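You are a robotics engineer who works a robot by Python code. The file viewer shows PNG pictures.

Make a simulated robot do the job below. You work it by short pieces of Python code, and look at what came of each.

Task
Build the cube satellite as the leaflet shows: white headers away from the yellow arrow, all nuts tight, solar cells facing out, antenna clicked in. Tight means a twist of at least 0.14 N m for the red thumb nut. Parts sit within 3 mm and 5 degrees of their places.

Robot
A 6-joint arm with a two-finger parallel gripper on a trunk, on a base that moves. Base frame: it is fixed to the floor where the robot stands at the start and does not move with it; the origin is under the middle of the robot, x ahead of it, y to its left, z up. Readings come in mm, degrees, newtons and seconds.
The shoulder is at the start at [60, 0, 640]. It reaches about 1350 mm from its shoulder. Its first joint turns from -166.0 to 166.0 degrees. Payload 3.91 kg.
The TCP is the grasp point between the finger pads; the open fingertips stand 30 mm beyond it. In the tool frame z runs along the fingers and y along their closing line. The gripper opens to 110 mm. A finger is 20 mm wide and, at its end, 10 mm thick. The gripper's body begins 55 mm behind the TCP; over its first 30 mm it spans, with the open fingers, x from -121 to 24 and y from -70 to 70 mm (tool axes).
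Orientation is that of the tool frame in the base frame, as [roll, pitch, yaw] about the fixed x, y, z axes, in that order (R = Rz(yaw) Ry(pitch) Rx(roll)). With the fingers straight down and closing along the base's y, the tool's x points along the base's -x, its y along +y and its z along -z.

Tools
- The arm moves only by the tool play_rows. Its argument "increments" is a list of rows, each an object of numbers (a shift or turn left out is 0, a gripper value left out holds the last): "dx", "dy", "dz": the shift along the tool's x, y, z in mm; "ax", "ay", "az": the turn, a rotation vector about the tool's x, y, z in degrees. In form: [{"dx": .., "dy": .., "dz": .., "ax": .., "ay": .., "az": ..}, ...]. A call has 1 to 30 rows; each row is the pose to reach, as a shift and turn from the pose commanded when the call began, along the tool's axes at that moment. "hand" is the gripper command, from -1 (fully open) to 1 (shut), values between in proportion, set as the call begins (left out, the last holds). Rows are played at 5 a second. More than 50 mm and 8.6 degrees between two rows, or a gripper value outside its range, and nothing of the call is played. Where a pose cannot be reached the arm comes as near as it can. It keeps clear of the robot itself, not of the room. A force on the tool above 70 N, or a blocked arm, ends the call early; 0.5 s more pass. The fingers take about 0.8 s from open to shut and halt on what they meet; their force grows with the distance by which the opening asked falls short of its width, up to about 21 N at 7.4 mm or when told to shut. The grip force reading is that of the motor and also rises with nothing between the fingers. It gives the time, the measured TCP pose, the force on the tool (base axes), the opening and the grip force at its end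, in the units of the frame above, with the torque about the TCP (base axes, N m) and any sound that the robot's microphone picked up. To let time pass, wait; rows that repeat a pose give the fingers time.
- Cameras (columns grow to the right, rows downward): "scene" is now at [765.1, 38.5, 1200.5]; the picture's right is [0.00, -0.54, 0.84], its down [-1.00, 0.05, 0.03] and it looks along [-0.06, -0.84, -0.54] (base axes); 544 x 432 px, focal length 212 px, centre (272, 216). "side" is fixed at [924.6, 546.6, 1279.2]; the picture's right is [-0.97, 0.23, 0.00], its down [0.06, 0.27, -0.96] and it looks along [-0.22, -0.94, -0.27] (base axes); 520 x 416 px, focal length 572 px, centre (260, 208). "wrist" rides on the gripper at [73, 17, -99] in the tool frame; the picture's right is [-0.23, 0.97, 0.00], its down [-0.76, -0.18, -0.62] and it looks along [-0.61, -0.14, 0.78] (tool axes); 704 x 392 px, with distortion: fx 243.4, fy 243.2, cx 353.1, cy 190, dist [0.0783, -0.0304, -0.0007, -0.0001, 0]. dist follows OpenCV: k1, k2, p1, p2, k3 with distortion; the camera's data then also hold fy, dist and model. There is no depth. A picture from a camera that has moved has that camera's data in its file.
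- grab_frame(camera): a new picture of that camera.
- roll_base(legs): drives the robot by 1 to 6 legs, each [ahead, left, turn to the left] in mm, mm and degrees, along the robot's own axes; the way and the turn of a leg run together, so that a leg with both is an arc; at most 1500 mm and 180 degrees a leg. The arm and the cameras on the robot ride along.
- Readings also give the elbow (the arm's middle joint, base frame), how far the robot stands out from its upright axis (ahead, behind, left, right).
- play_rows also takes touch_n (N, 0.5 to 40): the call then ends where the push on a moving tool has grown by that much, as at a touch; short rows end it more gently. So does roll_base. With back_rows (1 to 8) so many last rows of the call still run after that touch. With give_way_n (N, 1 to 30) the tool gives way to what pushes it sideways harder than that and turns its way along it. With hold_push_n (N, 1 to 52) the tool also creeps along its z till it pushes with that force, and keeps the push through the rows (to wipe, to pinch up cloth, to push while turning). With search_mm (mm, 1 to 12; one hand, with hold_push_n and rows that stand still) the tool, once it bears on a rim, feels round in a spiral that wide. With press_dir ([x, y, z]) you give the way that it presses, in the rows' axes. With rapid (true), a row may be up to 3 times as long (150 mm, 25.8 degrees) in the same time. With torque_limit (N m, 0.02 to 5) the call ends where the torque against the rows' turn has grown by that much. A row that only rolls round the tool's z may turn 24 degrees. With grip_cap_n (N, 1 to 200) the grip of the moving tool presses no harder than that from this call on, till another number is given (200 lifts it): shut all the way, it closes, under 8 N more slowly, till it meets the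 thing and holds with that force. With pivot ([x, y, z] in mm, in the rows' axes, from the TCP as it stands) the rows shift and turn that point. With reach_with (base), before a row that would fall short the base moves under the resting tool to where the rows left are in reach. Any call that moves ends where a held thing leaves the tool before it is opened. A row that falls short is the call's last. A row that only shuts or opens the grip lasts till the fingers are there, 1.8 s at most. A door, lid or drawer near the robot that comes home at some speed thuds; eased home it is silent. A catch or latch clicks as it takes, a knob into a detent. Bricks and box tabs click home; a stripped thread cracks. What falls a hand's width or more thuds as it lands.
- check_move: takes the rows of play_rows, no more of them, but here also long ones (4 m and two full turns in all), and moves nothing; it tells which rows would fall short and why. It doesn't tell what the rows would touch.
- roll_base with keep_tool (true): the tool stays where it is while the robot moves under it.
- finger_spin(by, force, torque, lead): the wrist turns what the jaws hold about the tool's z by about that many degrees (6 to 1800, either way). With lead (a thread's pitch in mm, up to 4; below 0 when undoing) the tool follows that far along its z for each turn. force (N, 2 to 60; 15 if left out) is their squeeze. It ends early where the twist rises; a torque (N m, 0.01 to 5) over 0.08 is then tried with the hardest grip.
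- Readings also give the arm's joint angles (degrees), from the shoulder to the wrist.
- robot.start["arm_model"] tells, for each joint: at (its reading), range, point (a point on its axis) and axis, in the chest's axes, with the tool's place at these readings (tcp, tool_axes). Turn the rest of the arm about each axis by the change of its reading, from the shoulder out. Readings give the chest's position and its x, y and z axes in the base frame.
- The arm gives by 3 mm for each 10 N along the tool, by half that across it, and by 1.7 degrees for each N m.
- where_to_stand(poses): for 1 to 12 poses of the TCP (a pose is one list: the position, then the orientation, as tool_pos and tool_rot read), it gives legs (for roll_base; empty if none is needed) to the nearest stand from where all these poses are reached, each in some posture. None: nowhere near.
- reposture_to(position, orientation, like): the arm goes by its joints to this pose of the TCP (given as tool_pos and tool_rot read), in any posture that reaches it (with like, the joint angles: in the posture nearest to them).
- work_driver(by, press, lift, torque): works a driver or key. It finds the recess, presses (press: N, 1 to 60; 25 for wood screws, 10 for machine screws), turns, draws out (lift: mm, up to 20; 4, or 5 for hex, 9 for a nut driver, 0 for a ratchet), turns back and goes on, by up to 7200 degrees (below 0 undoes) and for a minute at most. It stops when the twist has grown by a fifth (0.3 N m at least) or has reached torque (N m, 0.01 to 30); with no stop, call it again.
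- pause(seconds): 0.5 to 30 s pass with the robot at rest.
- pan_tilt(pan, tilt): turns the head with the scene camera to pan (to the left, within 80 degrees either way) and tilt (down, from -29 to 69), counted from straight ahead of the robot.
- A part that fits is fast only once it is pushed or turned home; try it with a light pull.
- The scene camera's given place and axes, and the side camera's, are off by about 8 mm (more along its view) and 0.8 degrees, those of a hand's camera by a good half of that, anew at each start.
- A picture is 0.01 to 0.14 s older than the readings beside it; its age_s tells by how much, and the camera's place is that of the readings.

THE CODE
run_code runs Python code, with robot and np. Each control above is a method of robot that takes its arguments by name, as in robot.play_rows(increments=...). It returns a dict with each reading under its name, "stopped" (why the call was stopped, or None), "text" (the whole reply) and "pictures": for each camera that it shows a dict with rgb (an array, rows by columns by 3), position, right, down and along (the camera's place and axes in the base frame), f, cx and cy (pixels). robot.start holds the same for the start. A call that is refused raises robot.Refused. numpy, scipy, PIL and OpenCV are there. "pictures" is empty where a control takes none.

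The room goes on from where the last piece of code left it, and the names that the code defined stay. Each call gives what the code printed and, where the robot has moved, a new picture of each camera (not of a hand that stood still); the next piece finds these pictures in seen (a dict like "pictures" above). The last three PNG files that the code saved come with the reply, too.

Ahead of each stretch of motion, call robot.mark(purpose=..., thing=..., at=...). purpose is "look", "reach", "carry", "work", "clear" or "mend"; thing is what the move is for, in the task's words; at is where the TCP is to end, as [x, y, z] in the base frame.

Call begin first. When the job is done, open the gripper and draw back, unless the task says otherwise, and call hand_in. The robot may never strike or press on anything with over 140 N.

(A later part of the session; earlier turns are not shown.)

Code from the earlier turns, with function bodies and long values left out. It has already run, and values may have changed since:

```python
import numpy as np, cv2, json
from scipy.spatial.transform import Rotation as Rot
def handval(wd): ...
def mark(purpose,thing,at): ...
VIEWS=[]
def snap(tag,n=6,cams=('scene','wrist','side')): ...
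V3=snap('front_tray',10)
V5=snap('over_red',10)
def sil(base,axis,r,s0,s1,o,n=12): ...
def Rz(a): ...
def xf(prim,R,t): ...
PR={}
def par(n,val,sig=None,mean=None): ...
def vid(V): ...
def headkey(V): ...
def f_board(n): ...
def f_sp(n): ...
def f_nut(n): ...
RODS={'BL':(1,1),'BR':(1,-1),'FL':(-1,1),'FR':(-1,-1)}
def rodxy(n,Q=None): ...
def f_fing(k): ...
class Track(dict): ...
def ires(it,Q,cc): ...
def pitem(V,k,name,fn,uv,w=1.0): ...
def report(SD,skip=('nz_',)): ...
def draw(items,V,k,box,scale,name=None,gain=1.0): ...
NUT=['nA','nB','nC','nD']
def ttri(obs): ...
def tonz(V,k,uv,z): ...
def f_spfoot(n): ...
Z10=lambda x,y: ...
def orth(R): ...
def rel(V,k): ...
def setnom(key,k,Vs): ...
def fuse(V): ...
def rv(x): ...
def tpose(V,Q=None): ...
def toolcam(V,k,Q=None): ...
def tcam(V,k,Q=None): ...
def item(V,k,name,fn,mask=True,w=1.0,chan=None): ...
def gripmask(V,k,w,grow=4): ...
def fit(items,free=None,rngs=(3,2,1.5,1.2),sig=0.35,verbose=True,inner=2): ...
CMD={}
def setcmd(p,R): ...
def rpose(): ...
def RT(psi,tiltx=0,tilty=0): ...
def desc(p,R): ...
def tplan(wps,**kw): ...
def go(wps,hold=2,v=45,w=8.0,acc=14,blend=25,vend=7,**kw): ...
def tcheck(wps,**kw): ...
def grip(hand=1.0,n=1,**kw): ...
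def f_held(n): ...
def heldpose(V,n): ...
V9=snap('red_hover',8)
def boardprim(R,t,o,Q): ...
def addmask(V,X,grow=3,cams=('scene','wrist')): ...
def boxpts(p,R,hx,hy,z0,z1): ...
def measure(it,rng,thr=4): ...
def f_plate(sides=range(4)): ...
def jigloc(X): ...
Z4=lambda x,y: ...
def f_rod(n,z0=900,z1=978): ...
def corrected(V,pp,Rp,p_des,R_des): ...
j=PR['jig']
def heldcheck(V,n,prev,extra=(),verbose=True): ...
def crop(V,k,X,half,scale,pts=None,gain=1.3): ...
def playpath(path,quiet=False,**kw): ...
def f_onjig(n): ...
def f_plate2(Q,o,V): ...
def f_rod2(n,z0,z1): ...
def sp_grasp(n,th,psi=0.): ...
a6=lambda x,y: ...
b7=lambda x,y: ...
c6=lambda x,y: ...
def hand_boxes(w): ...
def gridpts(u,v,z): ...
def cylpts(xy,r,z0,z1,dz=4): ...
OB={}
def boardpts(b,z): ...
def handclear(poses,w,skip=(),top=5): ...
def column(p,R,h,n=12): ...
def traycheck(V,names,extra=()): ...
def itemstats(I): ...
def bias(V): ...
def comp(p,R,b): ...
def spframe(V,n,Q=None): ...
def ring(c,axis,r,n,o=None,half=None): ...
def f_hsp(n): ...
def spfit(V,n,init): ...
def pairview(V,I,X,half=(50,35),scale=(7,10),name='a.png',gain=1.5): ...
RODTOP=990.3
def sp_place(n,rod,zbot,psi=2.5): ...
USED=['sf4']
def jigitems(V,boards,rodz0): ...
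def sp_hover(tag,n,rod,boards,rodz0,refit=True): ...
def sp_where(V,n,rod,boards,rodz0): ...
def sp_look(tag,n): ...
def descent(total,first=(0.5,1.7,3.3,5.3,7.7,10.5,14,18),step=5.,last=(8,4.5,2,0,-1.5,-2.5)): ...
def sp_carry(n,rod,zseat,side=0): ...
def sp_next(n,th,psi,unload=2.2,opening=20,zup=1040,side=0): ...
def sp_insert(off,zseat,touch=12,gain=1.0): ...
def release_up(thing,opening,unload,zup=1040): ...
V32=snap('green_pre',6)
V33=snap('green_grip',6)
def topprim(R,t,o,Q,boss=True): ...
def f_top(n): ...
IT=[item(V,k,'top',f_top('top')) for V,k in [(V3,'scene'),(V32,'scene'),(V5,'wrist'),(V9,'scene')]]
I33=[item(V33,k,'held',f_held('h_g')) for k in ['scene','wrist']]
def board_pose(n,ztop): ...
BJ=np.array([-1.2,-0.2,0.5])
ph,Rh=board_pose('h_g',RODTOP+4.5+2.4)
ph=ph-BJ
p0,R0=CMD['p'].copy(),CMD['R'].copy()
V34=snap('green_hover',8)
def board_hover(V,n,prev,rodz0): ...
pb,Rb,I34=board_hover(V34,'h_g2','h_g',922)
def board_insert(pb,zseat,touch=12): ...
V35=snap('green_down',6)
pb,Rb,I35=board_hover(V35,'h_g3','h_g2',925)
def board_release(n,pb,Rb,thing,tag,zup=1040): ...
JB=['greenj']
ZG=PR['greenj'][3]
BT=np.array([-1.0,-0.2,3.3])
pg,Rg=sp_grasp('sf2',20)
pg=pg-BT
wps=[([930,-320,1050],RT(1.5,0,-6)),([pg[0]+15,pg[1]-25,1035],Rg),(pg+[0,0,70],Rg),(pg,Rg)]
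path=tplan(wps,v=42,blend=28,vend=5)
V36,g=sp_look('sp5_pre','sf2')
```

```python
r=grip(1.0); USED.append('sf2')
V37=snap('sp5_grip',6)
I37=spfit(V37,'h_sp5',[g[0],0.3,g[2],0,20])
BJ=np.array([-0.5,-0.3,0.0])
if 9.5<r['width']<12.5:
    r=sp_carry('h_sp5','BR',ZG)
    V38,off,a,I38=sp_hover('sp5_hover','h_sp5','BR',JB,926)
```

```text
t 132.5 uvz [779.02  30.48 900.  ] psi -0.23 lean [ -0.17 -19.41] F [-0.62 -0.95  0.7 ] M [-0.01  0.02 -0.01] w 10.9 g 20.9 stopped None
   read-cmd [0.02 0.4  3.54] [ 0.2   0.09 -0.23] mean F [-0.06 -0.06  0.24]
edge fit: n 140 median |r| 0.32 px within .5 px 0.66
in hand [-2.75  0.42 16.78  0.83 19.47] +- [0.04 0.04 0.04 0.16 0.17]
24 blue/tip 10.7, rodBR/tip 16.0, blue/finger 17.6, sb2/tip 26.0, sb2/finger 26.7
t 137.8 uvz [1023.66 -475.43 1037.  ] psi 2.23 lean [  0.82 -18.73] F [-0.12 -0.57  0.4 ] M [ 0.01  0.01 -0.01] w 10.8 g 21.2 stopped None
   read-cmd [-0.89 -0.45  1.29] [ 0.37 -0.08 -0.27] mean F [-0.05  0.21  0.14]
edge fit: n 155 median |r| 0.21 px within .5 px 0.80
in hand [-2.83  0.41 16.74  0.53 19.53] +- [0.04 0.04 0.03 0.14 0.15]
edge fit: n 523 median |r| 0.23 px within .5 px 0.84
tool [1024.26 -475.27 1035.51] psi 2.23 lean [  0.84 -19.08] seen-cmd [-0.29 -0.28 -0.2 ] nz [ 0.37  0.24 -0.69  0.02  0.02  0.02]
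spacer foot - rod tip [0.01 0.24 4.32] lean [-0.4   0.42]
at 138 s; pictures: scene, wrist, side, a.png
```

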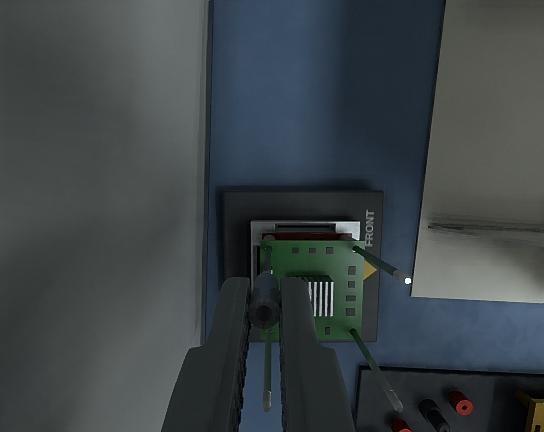

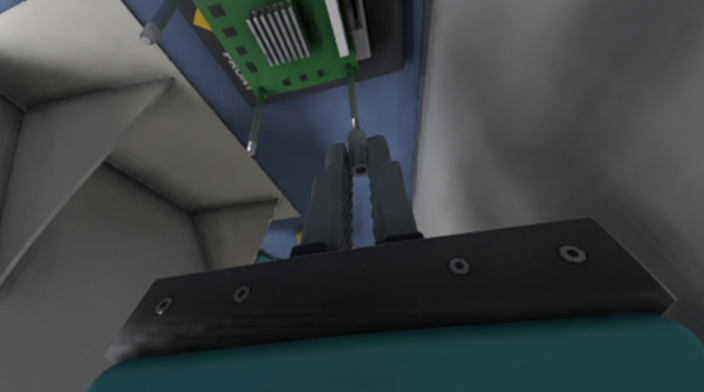

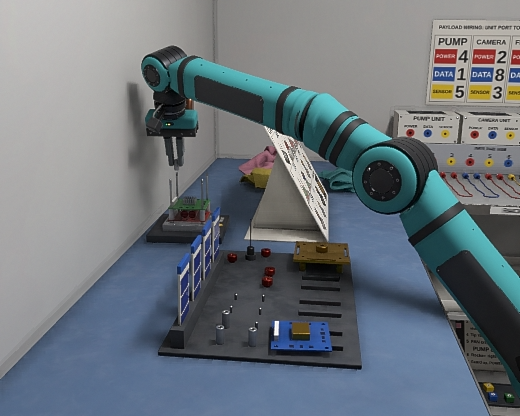

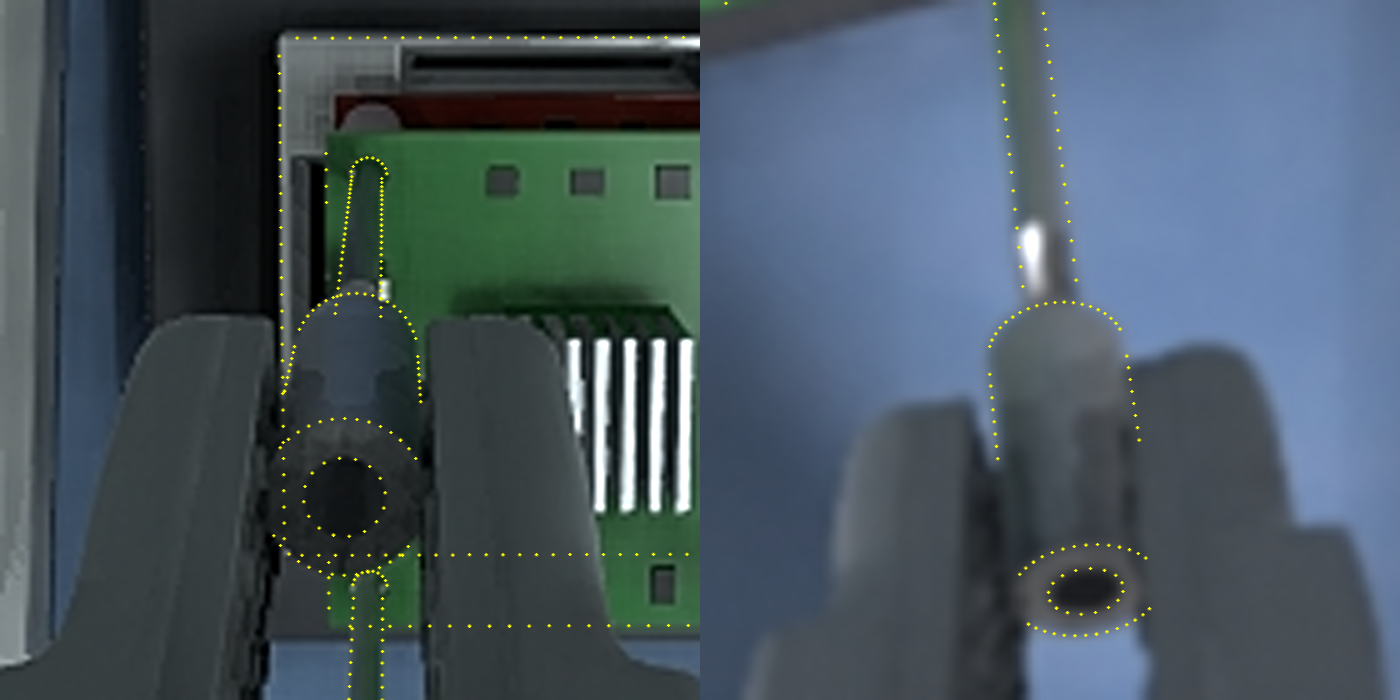

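```python
def sp_seat(tag,n,rod,off,zseat):
    r,left=sp_insert(off,zseat)
    V=snap(tag,6); spfit(V,n,PR[n].copy()); o,a,J=sp_where(V,n,rod,JB,zseat+28)
    ok=abs(o[2]+RODTOP-zseat)<1.2 and np.hypot(*o[:2])<1.3
    print('seated' if ok else 'NOT SEATED'); return ok
if sp_seat('sp5_down','h_sp5','BR',off,ZG):
    OB.pop('sf2',None); BT=np.array([-0.6,-0.2,3.2])
    r=sp_next('sf1',20,0,unload=1.8,opening=20.5)
    V39,g=sp_look('sp6_pre','sf1')
```

```text
t 142.6 uvz [1023.05 -474.9   964.7 ] psi 2.20 lean [  0.99 -18.91] F [ 3.27 -1.2   1.5 ] M [-0.01 -0.04  0.  ] w 10.8 g 20.6 stopped None
   read-cmd [-1.49  0.32  2.4 ] [ 0.18 -0.28 -0.3 ] mean F None
went down 72.3 of 71.4
edge fit: n 134 median |r| 0.21 px within .5 px 0.72
in hand [-2.89  0.42 16.72  0.33 19.66] +- [0.05 0.04 0.05 0.15 0.15]
edge fit: n 426 median |r| 0.29 px within .5 px 0.70
tool [1023.42 -475.34  963.96] psi 2.12 lean [  0.92 -19.22] seen-cmd [-1.13 -0.12  1.66] nz [ 0.16  0.12 -0.38 -0.01  0.05 -0.12]
spacer foot - rod tip [ -0.66   0.08 -67.17] foot z 923.1 lean [-0.08  0.42]
seated
26 blue/tip 7.4, rodBR/tip 7.8, rodBR/finger 7.8, greenj/tip 10.6, blue/finger 12.6
t 149.3 uvz [777.21  82.11 900.5 ] psi -0.17 lean [  0.03 -19.31] F [-0.53 -0.29 -0.2 ] M [0.03 0.03 0.01] w 20.0 g 0.0 stopped None
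   read-cmd [-1.86  2.09  3.94] [ 0.3  -0.09 -0.17] mean F [ 0.1  -0.4  -0.27]
edge fit: n 295 median |r| 0.38 px within .5 px 0.60
tool [777.92  81.14 900.51] psi -0.25 lean [  0.07 -19.65] seen-cmd [-1.15  1.12  3.96] nz [-0.31 -0.6   0.31  0.06 -0.13 -0.05]
spacer top in tool [-3.59  0.55 18.14]
at 149 s; pictures: scene, wrist, side
```

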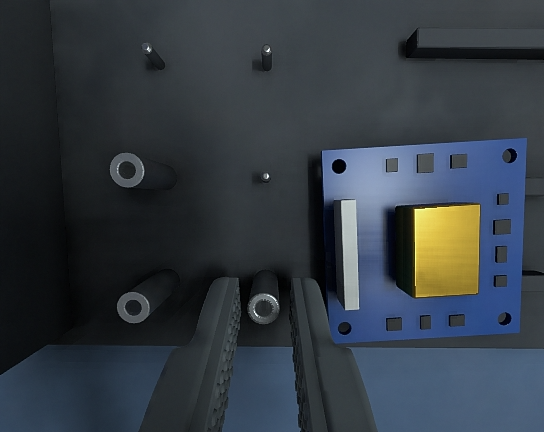

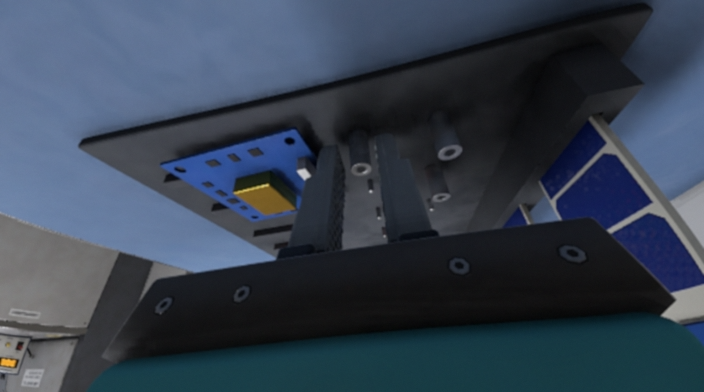

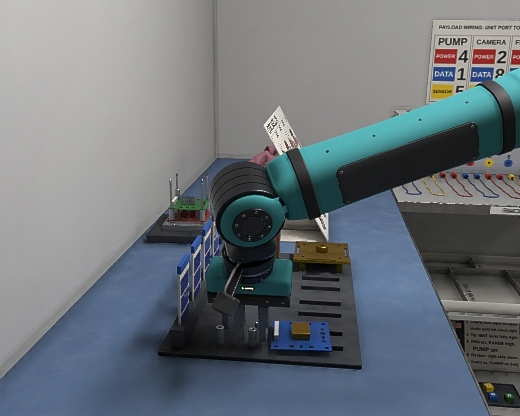

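```python
r=grip(1.0); USED.append('sf1')
V40=snap('sp6_grip',6)
I40=spfit(V40,'h_sp6',[g[0],0.3,g[2],0,20])
BJ=np.array([-0.8,0.0,0.0])
if 9.5<r['width']<12.5:
    r=sp_carry('h_sp6','FR',ZG)
    V41,off,a,I41=sp_hover('sp6_hover','h_sp6','FR',JB,951)
```

```text
t 149.9 uvz [777.21  82.11 900.3 ] psi -0.17 lean [  0.03 -19.31] F [ 1.36  0.05 -0.4 ] M [-0.    0.01  0.03] w 10.9 g 21.4 stopped None
   read-cmd [-1.86  2.09  3.74] [ 0.3  -0.09 -0.17] mean F [ 0.29 -0.28  0.11]
edge fit: n 137 median |r| 0.23 px within .5 px 0.68
in hand [-3.41  0.32 18.06  0.3  19.21] +- [0.04 0.05 0.04 0.18 0.15]
25 blue/tip 13.0, rodFR/tip 17.1, blue/finger 21.1, sb1/tip 26.1, sb1/finger 26.7
t 155.4 uvz [ 952.39 -479.77 1037.6 ] psi 2.60 lean [  0.84 -18.54] F [ 0.73 -0.59 -1.1 ] M [ 0.   -0.03  0.01] w 10.9 g 21.1 stopped None
   read-cmd [-0.75 -2.41  0.87] [0.31 0.01 0.1 ] mean F [ 0.75 -0.09  0.24]
edge fit: n 155 median |r| 0.17 px within .5 px 0.82
in hand [-3.56  0.33 18.07  0.25 19.71] +- [0.03 0.03 0.03 0.13 0.15]
edge fit: n 459 median |r| 0.20 px within .5 px 0.81
tool [ 952.03 -478.52 1036.98] psi 2.63 lean [  0.98 -18.87] seen-cmd [-1.11 -1.16  0.25] nz [-0.32  0.79 -0.24  0.02 -0.13 -0.04]
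spacer foot - rod tip [-0.29 -0.84  4.74] lean [-0.14  0.81]
at 155 s; pictures: scene, wrist, side, a.png
```

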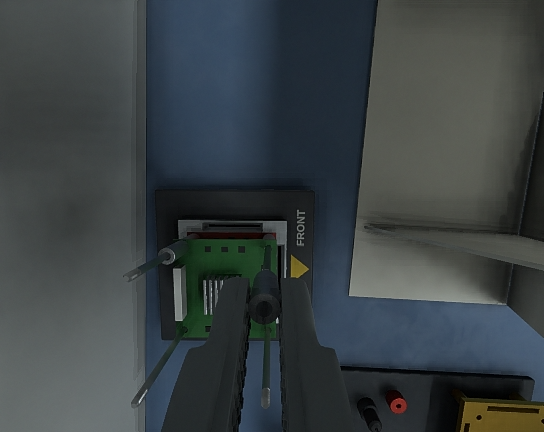

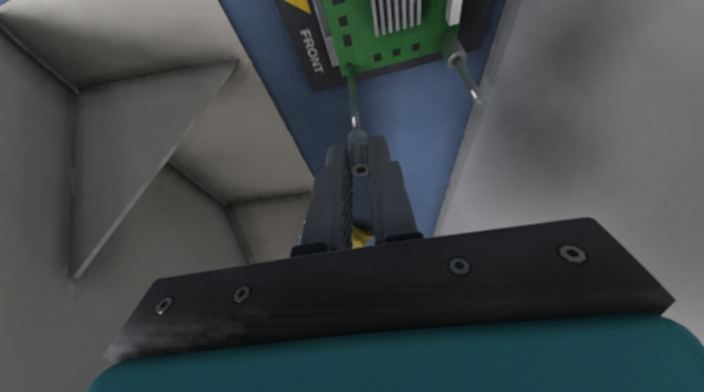

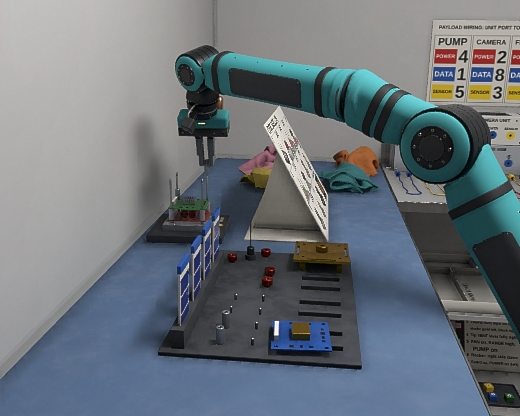

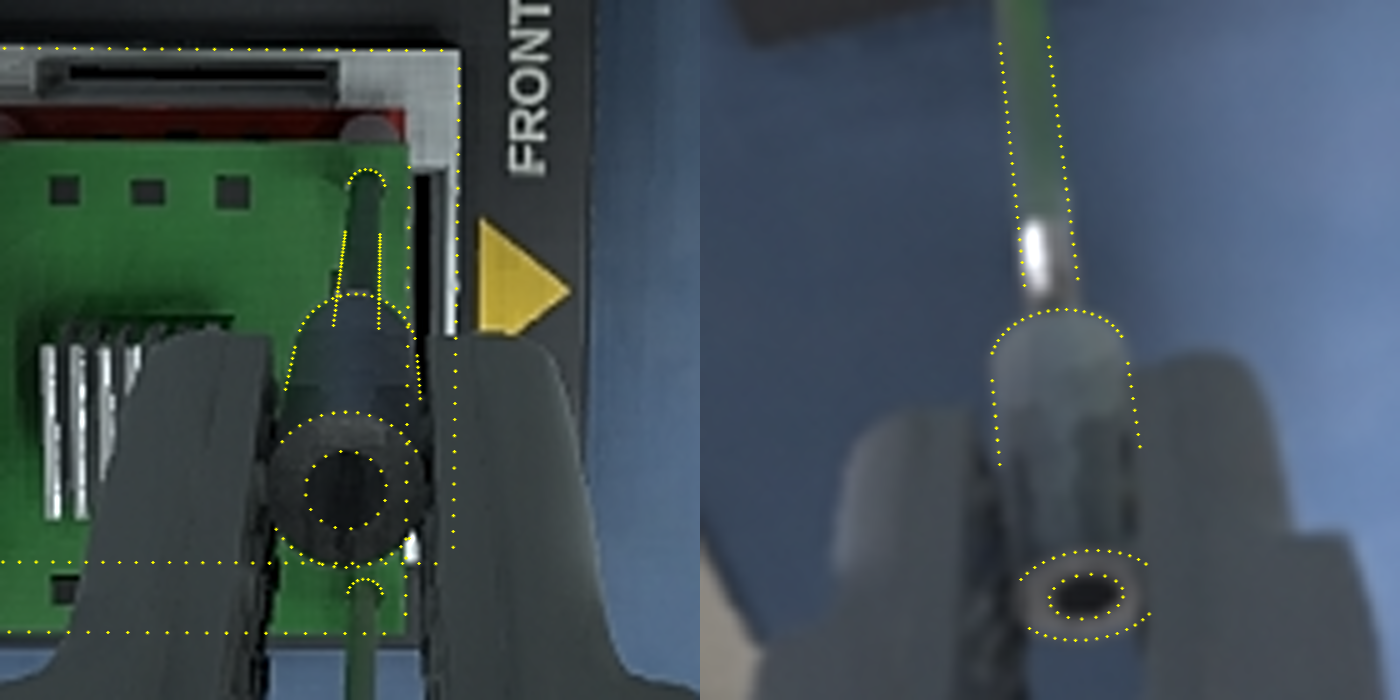

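```python
if sp_seat('sp6_down','h_sp6','FR',off,ZG):
    OB.pop('sf1',None); BT=np.array([-1.0,-0.3,3.4])
    for psi in (18,20,22): print(psi,handclear(column(*sp_grasp('sb2',28,psi),120,25),21,skip=['sb2']+USED,top=3))
    r=sp_next('sb2',28,21.5,unload=1.8,opening=20.5,side=-12)
    V42,g=sp_look('sp7_pre','sb2')
```

```text
t 160.2 uvz [ 953.28 -477.45  965.5 ] psi 2.57 lean [  0.75 -18.64] F [ 0.05 -2.31  2.7 ] M [-0.09  0.01 -0.02] w 10.9 g 20.9 stopped None
   read-cmd [-0.15 -0.93  2.6 ] [0.21 0.1  0.07] mean F None
went down 72.1 of 71.8
edge fit: n 120 median |r| 0.20 px within .5 px 0.68
in hand [-3.56  0.39 18.02  0.52 18.86] +- [0.07 0.04 0.07 0.15 0.16]
edge fit: n 340 median |r| 0.40 px within .5 px 0.57
tool [ 952.6  -476.67  965.11] psi 2.59 lean [  0.86 -18.89] seen-cmd [-0.83 -0.15  2.21] nz [-0.    0.66 -0.04  0.08 -0.04 -0.03]
spacer foot - rod tip [  0.15   0.62 -67.08] foot z 923.2 lean [-0.47 -0.07]
seated
18 p1/body 3.3, p2/head 9.7, rack/finger 21.6
20 p1/body 4.4, p2/head 8.4, rack/tip 21.7
22 p1/body 5.8, p2/head 7.0, p2/lens 20.5
24 p1/body 5.4, rodFR/finger 7.2, rodFR/tip 7.2, p2/head 7.4, greenj/tip 10.4
t 166.3 uvz [821.82  32.11 898.1 ] psi 21.35 lean [  9.77 -24.78] F [ 1.13  0.39 -0.4 ] M [-0.01  0.02  0.01] w 20.0 g 0.0 stopped None
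   read-cmd [-1.22  1.09  3.03] [ 0.31  0.03 -0.15] mean F [ 0.27  0.17 -0.15]
edge fit: n 150 median |r| 0.37 px within .5 px 0.63
tool [821.58  31.06 899.34] psi 21.28 lean [  9.83 -25.7 ] seen-cmd [-1.46  0.05  4.27] nz [-0.42 -0.51  0.93 -0.05  0.05 -0.05]
spacer top in tool [-2.59  0.31 17.99]
at 166 s; pictures: scene, wrist, side
```

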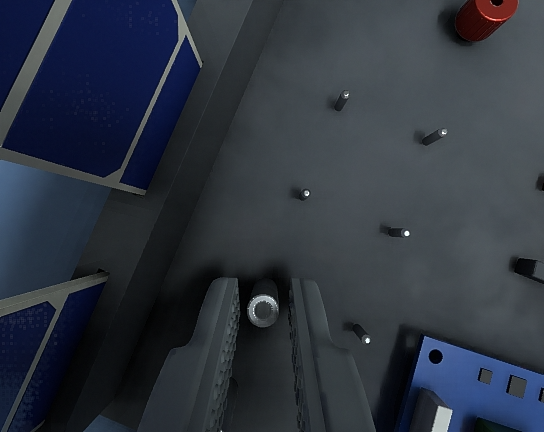

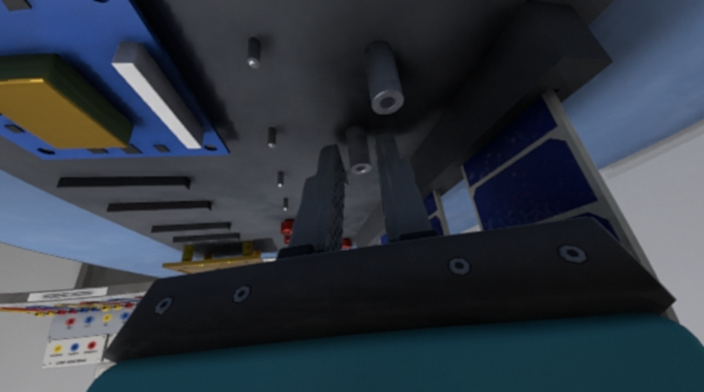

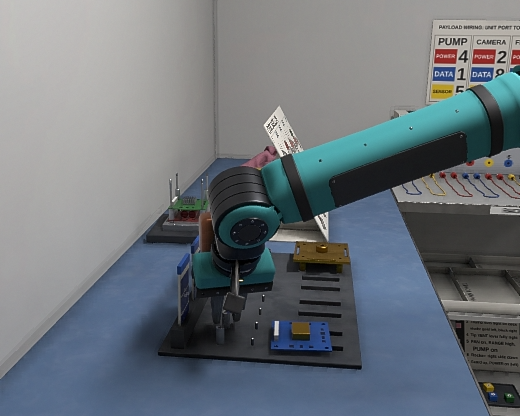

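```python
r=grip(1.0); USED.append('sb2')
V43=snap('sp7_grip',6)
I43=spfit(V43,'h_sp7',[g[0],0.3,g[2],0,27.6])
BJ=np.array([-0.7,0.0,1.0])
if 9.5<r['width']<12.5:
    r=sp_carry('h_sp7','BL',ZG,side=-12)
    V44,off,a,I44=sp_hover('sp7_hover','h_sp7','BL',JB,951)
```

```text
t 166.9 uvz [821.82  31.79 898.1 ] psi 21.35 lean [  9.77 -24.78] F [0.75 0.58 0.8 ] M [-0.    0.04 -0.03] w 10.0 g 21.1 stopped None
   read-cmd [-1.22  0.78  3.03] [ 0.31  0.03 -0.15] mean F [-0.32  0.31  0.5 ]
edge fit: n 137 median |r| 0.27 px within .5 px 0.63
in hand [-2.59  0.61 17.92 -0.33 27.27] +- [0.04 0.05 0.04 0.17 0.15]
22 p1/body 5.6, p2/head 7.7, rodBL/tip 14.5, p2/lens 20.9, p1/head 23.7
t 171.8 uvz [1020.69 -402.   1035.8 ] psi 2.65 lean [  1.13 -26.08] F [ 0.26 -0.44 -0.2 ] M [ 0.02 -0.02  0.03] w 10.0 g 20.7 stopped None
   read-cmd [-0.71 -0.8   1.26] [0.16 0.1  0.15] mean F [ 0.42  0.22 -0.23]
edge fit: n 142 median |r| 0.23 px within .5 px 0.70
in hand [-2.76  0.37 18.21 -0.27 27.62] +- [0.03 0.05 0.04 0.19 0.15]
edge fit: n 652 median |r| 0.24 px within .5 px 0.78
tool [1020.33 -402.46 1035.82] psi 2.68 lean [  1.12 -27.06] seen-cmd [-1.06 -1.26  1.28] nz [ 0.36  0.15 -0.04  0.02  0.04 -0.05]
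spacer foot - rod tip [-0.54 -1.26  4.56] lean [0.1  0.54]
at 172 s; pictures: scene, wrist, side, a.png
```

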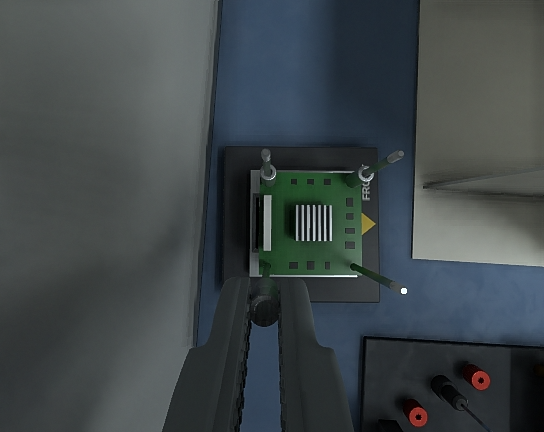

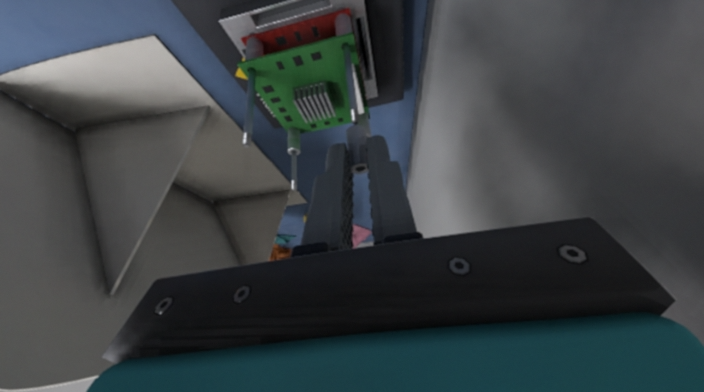

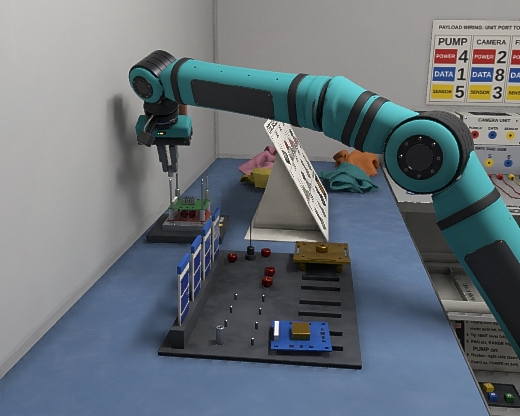

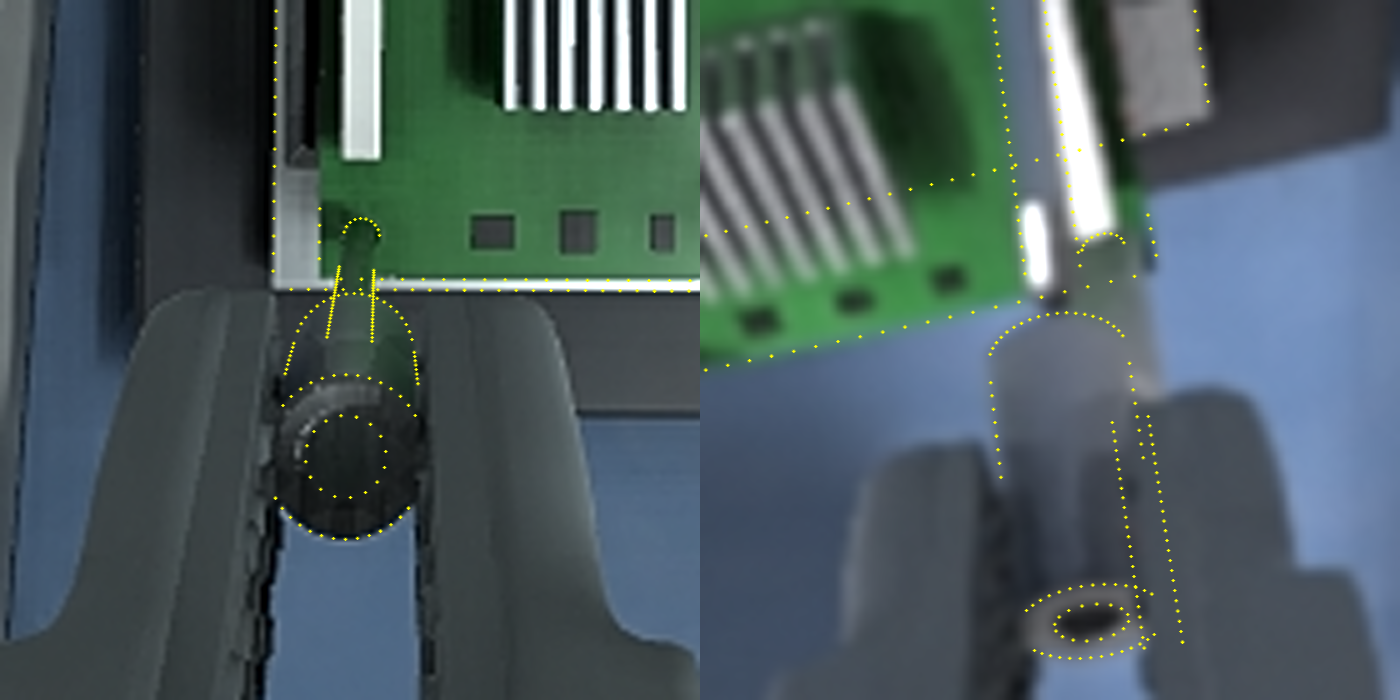

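```python
if sp_seat('sp7_down','h_sp7','BL',off*np.array([.85,.85,1]),ZG):
    OB.pop('sb2',None); BT=np.array([-1.2,0.2,4.0])
    for psi in (5,10,15): print(psi,handclear(column(*sp_grasp('sb1',28,psi),120,25),21,skip=['sb1']+USED,top=3))
    r=sp_next('sb1',28,15,unload=1.8,opening=20.5,side=-12)
    V45,g=sp_look('sp8_pre','sb1')
```

```text
t 174.4 uvz [1021.4  -400.38 1021.2 ] psi 2.78 lean [  1.59 -26.14] F [ 0.06  0.13 -0.2 ] M [ 0.   -0.01 -0.02] w 10.0 g 20.8 stopped stopped in row 10: the force on the tool changed by as much as was asked; the commanded pose now lies on the row's line, as far along as the tool got
   read-cmd [-0.46 -0.25 -0.04] [ 0.08 -0.35  0.28] mean F None
went down 14.6 of 71.7
edge fit: n 144 median |r| 0.21 px within .5 px 0.69
in hand [-2.77  0.35 18.14 -0.33 26.77] +- [0.03 0.04 0.04 0.18 0.17]
edge fit: n 613 median |r| 0.23 px within .5 px 0.76
tool [1020.62 -400.06 1021.56] psi 2.73 lean [  1.55 -27.21] seen-cmd [-1.23  0.07  0.32] nz [-0.08  0.62  0.61  0.02  0.05 -0.09]
spacer foot - rod tip [ 0.11  0.67 -9.59] foot z 980.7 lean [ 0.65 -0.46]
NOT SEATED
at 174 s; pictures: scene, wrist, side
```

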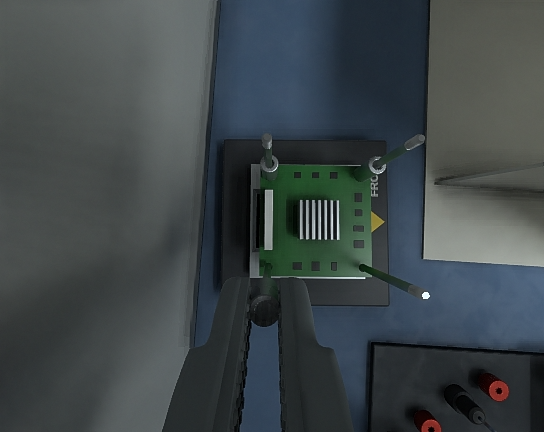

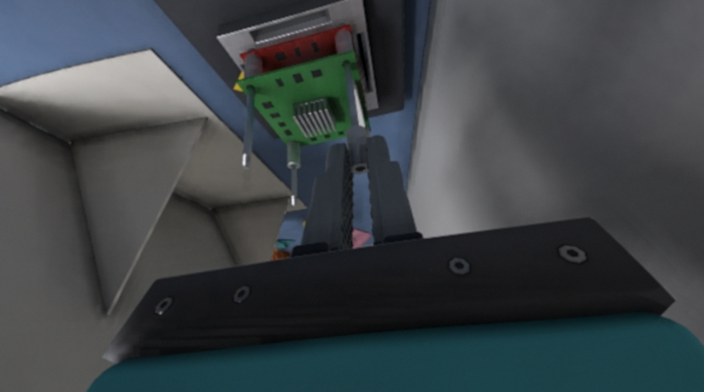

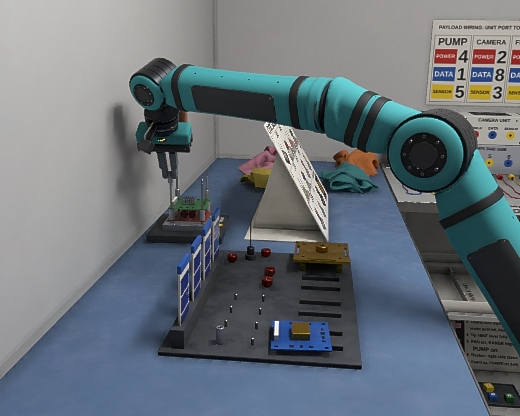

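```python
V=VIEWS[-1]; t,a=spframe(V,'h_sp7'); off=t+26*a-[*rodxy('BL'),RODTOP]
def sp_seat2(tag,n,rod,off,zseat):
    p1=CMD['p']-np.array([off[0],off[1],0]); R1=CMD['R'].copy(); total=RODTOP+off[2]-zseat; z0=rpose()[0][2]
    r=playpath([(p1-[0,0,d],R1) for d in descent(total,first=(0,1,3,6,10),last=(8,4.5,2,0,-1.2,-2))],touch_n=12); print('went down %.1f of %.1f'%(z0-rpose()[0][2],total))
    V=snap(tag,6); spfit(V,n,PR[n].copy()); o,a,J=sp_where(V,n,rod,JB,zseat+28)
    ok=abs(o[2]+RODTOP-zseat)<1.2 and np.hypot(*o[:2])<1.3
    print('seated' if ok else 'NOT SEATED'); return ok
if sp_seat2('sp7_down2','h_sp7','BL',off*np.array([1,1.2,1]),ZG):
    OB.pop('sb2',None); BT=np.array([-1.2,0.2,3.4])
    for psi in (5,10,15): print(psi,handclear(column(*sp_grasp('sb1',28,psi),120,25),21,skip=['sb1']+USED,top=3))
    r=sp_next('sb1',28,15,unload=1.8,opening=20.5,side=-12)
    V45,g=sp_look('sp8_pre','sb1')
```

```text
t 178.1 uvz [1021.36 -399.97  964.8 ] psi 2.19 lean [  1.16 -26.25] F [ 0.73 -0.28  3.1 ] M [-0.03  0.03  0.02] w 10.0 g 21.0 stopped None
   read-cmd [-0.38  0.97  3.06] [-0.02 -0.18 -0.31] mean F None
went down 56.4 of 57.5
edge fit: n 132 median |r| 0.31 px within .5 px 0.67
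in hand [-2.41  0.14 17.89 -0.62 25.89] +- [0.05 0.05 0.05 0.19 0.15]
edge fit: n 473 median |r| 0.33 px within .5 px 0.64
tool [1020.93 -401.12  963.84] psi 2.32 lean [  1.22 -27.28] seen-cmd [-0.82 -0.19  2.1 ] nz [-0.19  0.24 -0.32 -0.04  0.03  0.05]
spacer foot - rod tip [  0.13  -0.41 -67.23] foot z 923.1 lean [ 0.79 -1.38]
seated
5 p1/body 8.3, p1/head 19.9, rack/finger 20.0
10 p1/body 13.0, p1/head 15.7, rack/finger 20.5
15 p1/head 11.4, p1/body 17.7, rack/finger 20.9
24 rodBL/tip 7.5, rodBL/finger 7.5, p1/head 11.4, greenj/tip 12.3, p1/body 17.7
t 184.2 uvz [825.68  79.87 896.6 ] psi 14.75 lean [  6.92 -25.99] F [ 0.72  0.99 -0.2 ] M [ 0.   -0.01  0.  ] w 20.5 g 0.2 stopped None
   read-cmd [ 0.76 -0.83  1.53] [ 0.02 -0.09 -0.25] mean F [ 0.12 -0.01  0.19]
edge fit: n 167 median |r| 0.39 px within .5 px 0.66
tool [824.87  80.02 896.69] psi 14.70 lean [  6.87 -27.  ] seen-cmd [-0.05 -0.68  1.62] nz [-0.27 -0.37  0.1   0.    0.11 -0.07]
spacer top in tool [-2.33 -0.84 14.89]
at 184 s; pictures: scene, wrist, side
```

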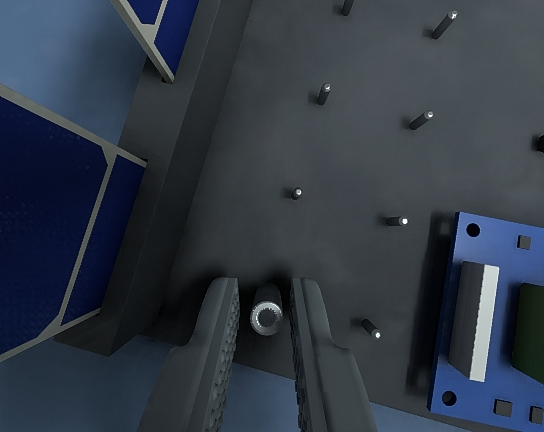

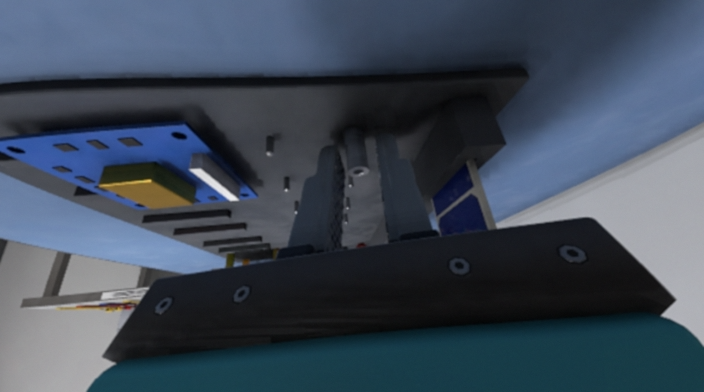

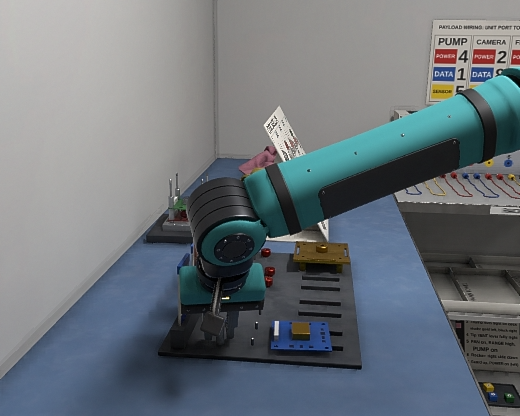

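```python
r=grip(1.0); USED.append('sb1')
V46=snap('sp8_grip',6)
I46=spfit(V46,'h_sp8',[g[0],0.3,g[2],0,27.8])
BJ=np.array([-1.2,-0.3,0.0])
if 9.5<r['width']<12.5:
    r=sp_carry('h_sp8','FL',ZG,side=-8)
    V47,off,a,I47=sp_hover('sp8_hover','h_sp8','FL',JB,951)
```

```text
t 184.8 uvz [824.84  82.01 897.9 ] psi 14.70 lean [  6.83 -26.02] F [-1.24  0.53  0.6 ] M [-0.02  0.05 -0.01] w 10.3 g 21.0 stopped None
   read-cmd [-0.09  1.31  2.83] [ 0.  -0.  -0.3] mean F [-0.13 -0.47  0.34]
edge fit: n 129 median |r| 0.34 px within .5 px 0.62
in hand [-2.81  0.67 15.05  0.46 27.2 ] +- [0.04 0.05 0.05 0.17 0.15]
23 p1/head 11.5, rodFL/tip 12.7, p1/body 17.7, p1/lens 25.4, rack/tip 26.2
t 189.9 uvz [ 949.65 -404.88 1034.4 ] psi 2.55 lean [  1.08 -25.9 ] F [ 0.35 -0.41 -1.  ] M [-0.03  0.02 -0.05] w 10.3 g 20.9 stopped None
   read-cmd [-0.45  0.22  1.5 ] [0.29 0.1  0.05] mean F [-0.39  0.37 -0.15]
edge fit: n 146 median |r| 0.25 px within .5 px 0.64
in hand [-3.03  0.36 15.36  1.05 27.26] +- [0.03 0.04 0.03 0.21 0.2 ]
edge fit: n 626 median |r| 0.26 px within .5 px 0.76
tool [ 948.77 -405.12 1033.53] psi 2.55 lean [  1.17 -26.78] seen-cmd [-1.34 -0.01  0.63] nz [-0.09  0.28  0.02  0.13 -0.11  0.03]
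spacer foot - rod tip [-0.85  0.21  4.9 ] lean [-0.93  0.42]
at 190 s; pictures: scene, wrist, side, a.png
```

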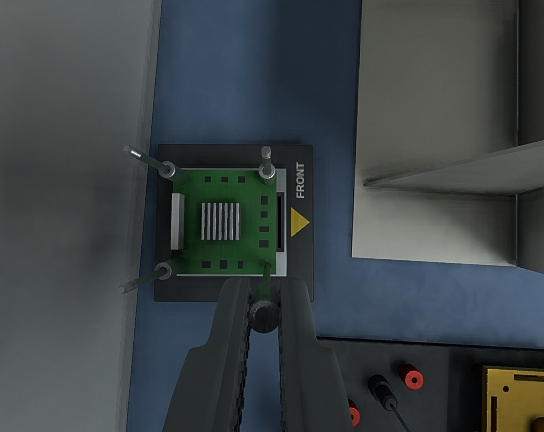

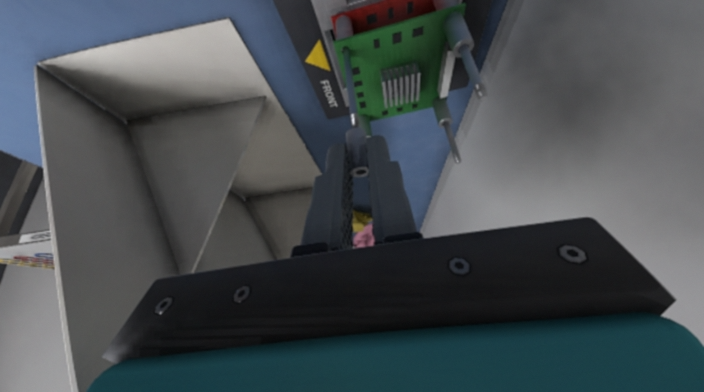

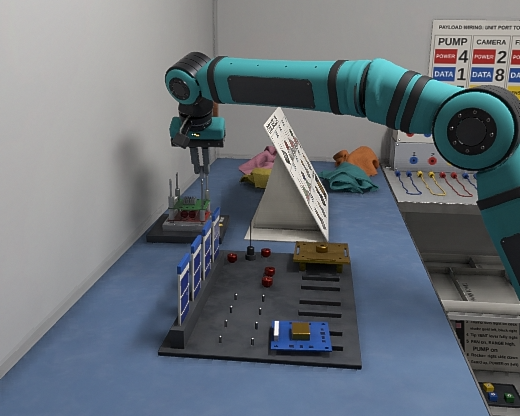

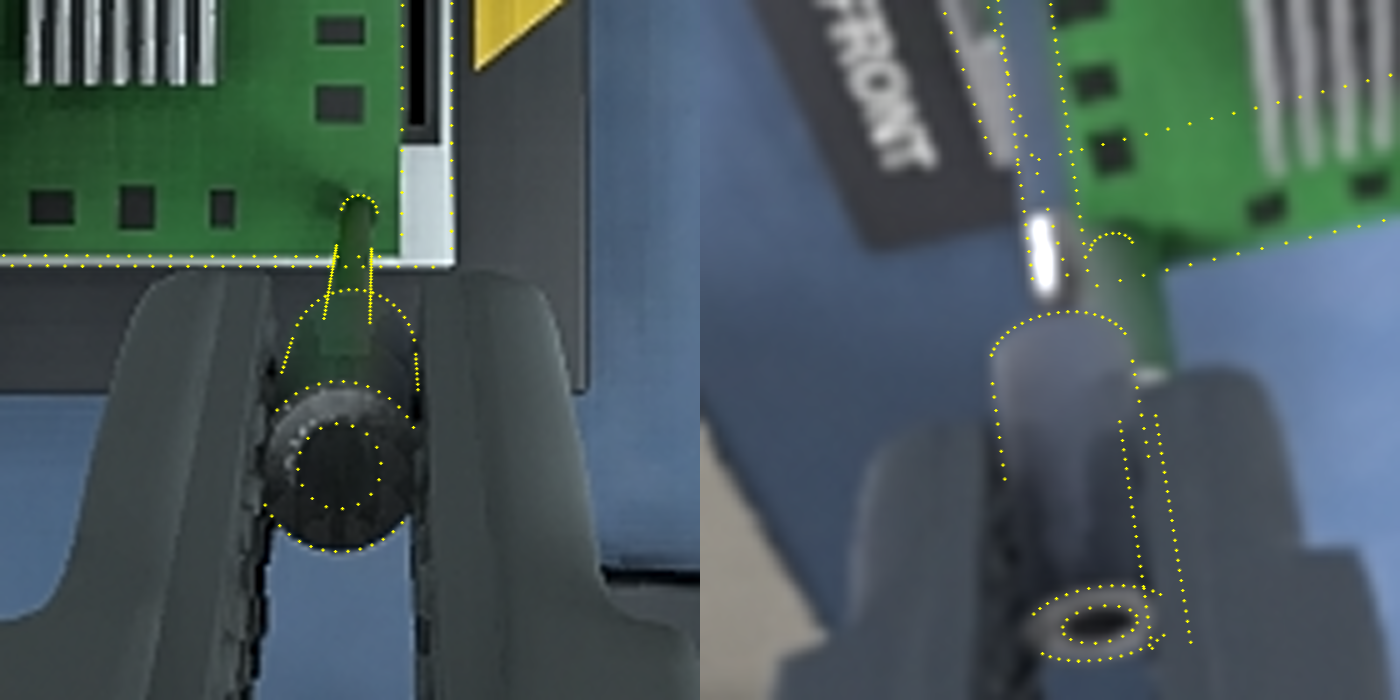

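```python
if sp_seat('sp8_down','h_sp8','FL',off*np.array([.6,1,1]),ZG):
    OB.pop('sb1',None)
    release_up('spacer',20.5,np.array([0,0,1.8]),1035)
    b=PR['blue']; pg=np.array([b[0],b[1],PR['bz'][0]+23.3]); Rg=RT(b[2])
    mark('reach','blue board',pg)
    BT=np.array([-0.3,-0.3,1.8])
    wps=[([900,-290,1050],RT(2.5,0,-20)),([pg[0]+15,pg[1]-20,1030],Rg),(pg-BT+[0,0,60],Rg),(pg-BT,Rg)]
    path=tplan(wps,v=42,blend=28,vend=5); print(len(path),handclear(path,98,skip=['blue'],top=6))
    r=playpath(path+[path[-1]]*2,hand=handval(98))
    V48=snap('blue_pre',6)
    I48=traycheck(V48,['blue']+NUT); p,R=tpose(V48); print('board in tool',R.T@(np.array([b[0],b[1],PR['bz'][0]])-p))
```

```text
t 194.8 uvz [ 950.93 -405.5   961.6 ] psi 2.45 lean [  1.03 -25.99] F [-0.64  1.26  5.6 ] M [-0.08  0.02  0.02] w 10.3 g 21.0 stopped None
   read-cmd [ 0.31 -0.19  2.69] [ 0.19  0.1  -0.05] mean F None
went down 72.8 of 72.0
edge fit: n 131 median |r| 0.31 px within .5 px 0.67
in hand [-3.01  0.46 15.23  0.46 27.6 ] +- [0.04 0.04 0.04 0.16 0.15]
edge fit: n 437 median |r| 0.30 px within .5 px 0.69
tool [ 949.73 -405.43  961.68] psi 2.56 lean [  1.18 -27.05] seen-cmd [-0.89 -0.12  2.77] nz [-0.49  0.08  0.16 -0.06 -0.05  0.08]
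spacer foot - rod tip [  0.45  -0.04 -66.81] foot z 923.5 lean [-0.41  0.51]
seated
t 197.5 uvz [ 950.07 -404.85 1034.9 ] psi 2.45 lean [  1.03 -25.99] F [ 0.51  0.07 -0.1 ] M [-0.02 -0.01 -0.01] w 20.3 g 0.0 stopped None
   read-cmd [-0.55  0.46 -0.1 ] [ 0.19  0.1  -0.05] mean F None
21 rodBL/tip 22.1, p3/tip 30.0, p4/tip 32.9, rodBL/finger 40.6, rodFL/tip 47.3, p2/tip 48.0
t 202.3 uvz [710.14  52.99 893.6 ] psi 3.30 lean [0.09 0.21] F [ 0.15  0.48 -0.2 ] M [ 0.01 -0.01  0.01] w 98.2 g 0.1 stopped None
   read-cmd [0.61 1.43 2.71] [ 0.21 -0.09 -0.13] mean F [-0.3   0.2   0.06]
edge fit: n 189 median |r| 0.10 px within .5 px 0.97
tool [708.97  52.86 894.12] psi 3.32 lean [0.08 0.15] seen-cmd [-0.56  1.31  3.23] nz [-0.4  -0.21  0.61 -0.05 -0.   -0.03]
board in tool [-1.68  0.12 24.72]
at 202 s; pictures: scene, wrist, side
```

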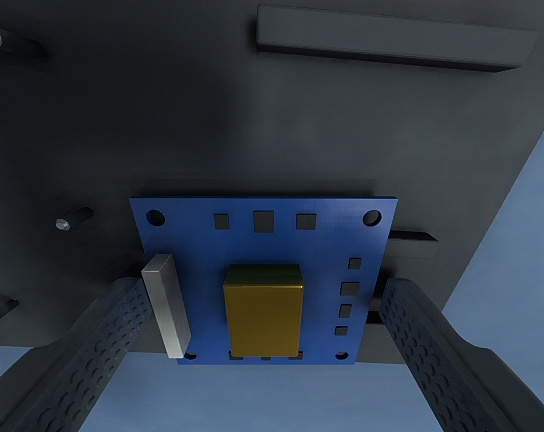

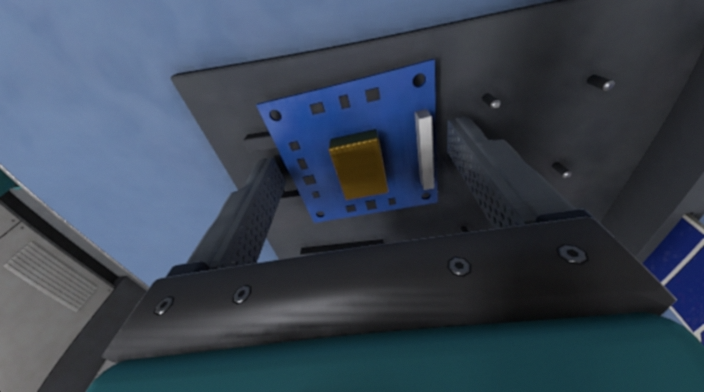

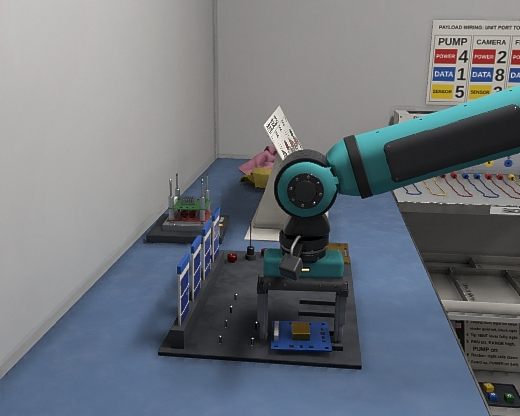

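```python
r=grip(1.0)
V49=snap('blue_grip',6)
par('h_b',[-1.7,0.2,24.7,0,0,0]); I49=[item(V49,k,'held',f_held('h_b')) for k in ['scene','wrist']]
fit(I49,free=['h_b'],rngs=(4,3,2,1.5)); print(PR['h_b'])
if 83<r['width']<87:
    BJ=np.array([-1.0,-0.3,-0.8])
    ph,Rh=board_pose('h_b',RODTOP+4.5+2.4); ph=ph-BJ
    mark('carry','blue board',board_pose('h_b',951.6)[0])
    p0,R0=CMD['p'].copy(),CMD['R'].copy()
    wps=[(p0+[0,0,45],R0),([p0[0]+20,p0[1]-20,1045],R0),([925,-255,1055],RT(2.5)),(ph+[0,0,32],Rh),(ph,Rh)]
    path=tplan(wps,v=38,blend=18,acc=10,vend=5); print(len(path),handclear(path,86,skip=['blue']))
    r=playpath(path+[path[-1]]*2)
    V50=snap('blue_hover',8)
    pb,Rb,I50=board_hover(V50,'h_b2','h_b',951)
    draw(I50,V50,'scene',(100,100,440,400),4,'a.png',1.5)
```

```text
t 203.3 uvz [710.05  52.64 893.4 ] psi 3.30 lean [-0.01  0.2 ] F [-0.77  1.    0.8 ] M [-0.02 -0.01 -0.01] w 85.4 g 20.6 stopped None
   read-cmd [0.52 1.08 2.51] [ 0.2   0.01 -0.13] mean F [-0.08  0.09  0.12]
edge fit: n 175 median |r| 0.10 px within .5 px 0.96
[-1.57  0.3  24.59  0.16 -0.21 -0.14]
25 rodFL/tip 22.3, rodBL/tip 22.9, rodFR/tip 26.6, rodBR/tip 26.6, rodFL/finger 32.8
t 208.8 uvz [ 986.79 -446.99 1021.3 ] psi 2.40 lean [0.09 0.2 ] F [ 0.41  0.35 -0.3 ] M [-0.01  0.03  0.  ] w 85.4 g 21.0 stopped None
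   read-cmd [-1.26  0.25 -1.29] [ 0.2  -0.09  0.09] mean F [ 0.47 -0.4  -0.83]
edge fit: n 188 median |r| 0.12 px within .5 px 0.83
in hand [-1.54  0.33 24.68  0.28 -0.08 -0.1 ] nz [-0.16  0.6  -0.36  0.03  0.02 -0.02]
tool [ 986.85 -446.18 1021.45] psi 2.43 lean [0.12 0.29] seen-cmd [-1.2   1.05 -1.14]
board-jig [ -0.11   1.51 996.76] [0.2  0.15 0.09]
at 209 s; pictures: scene, wrist, side, a.png
```

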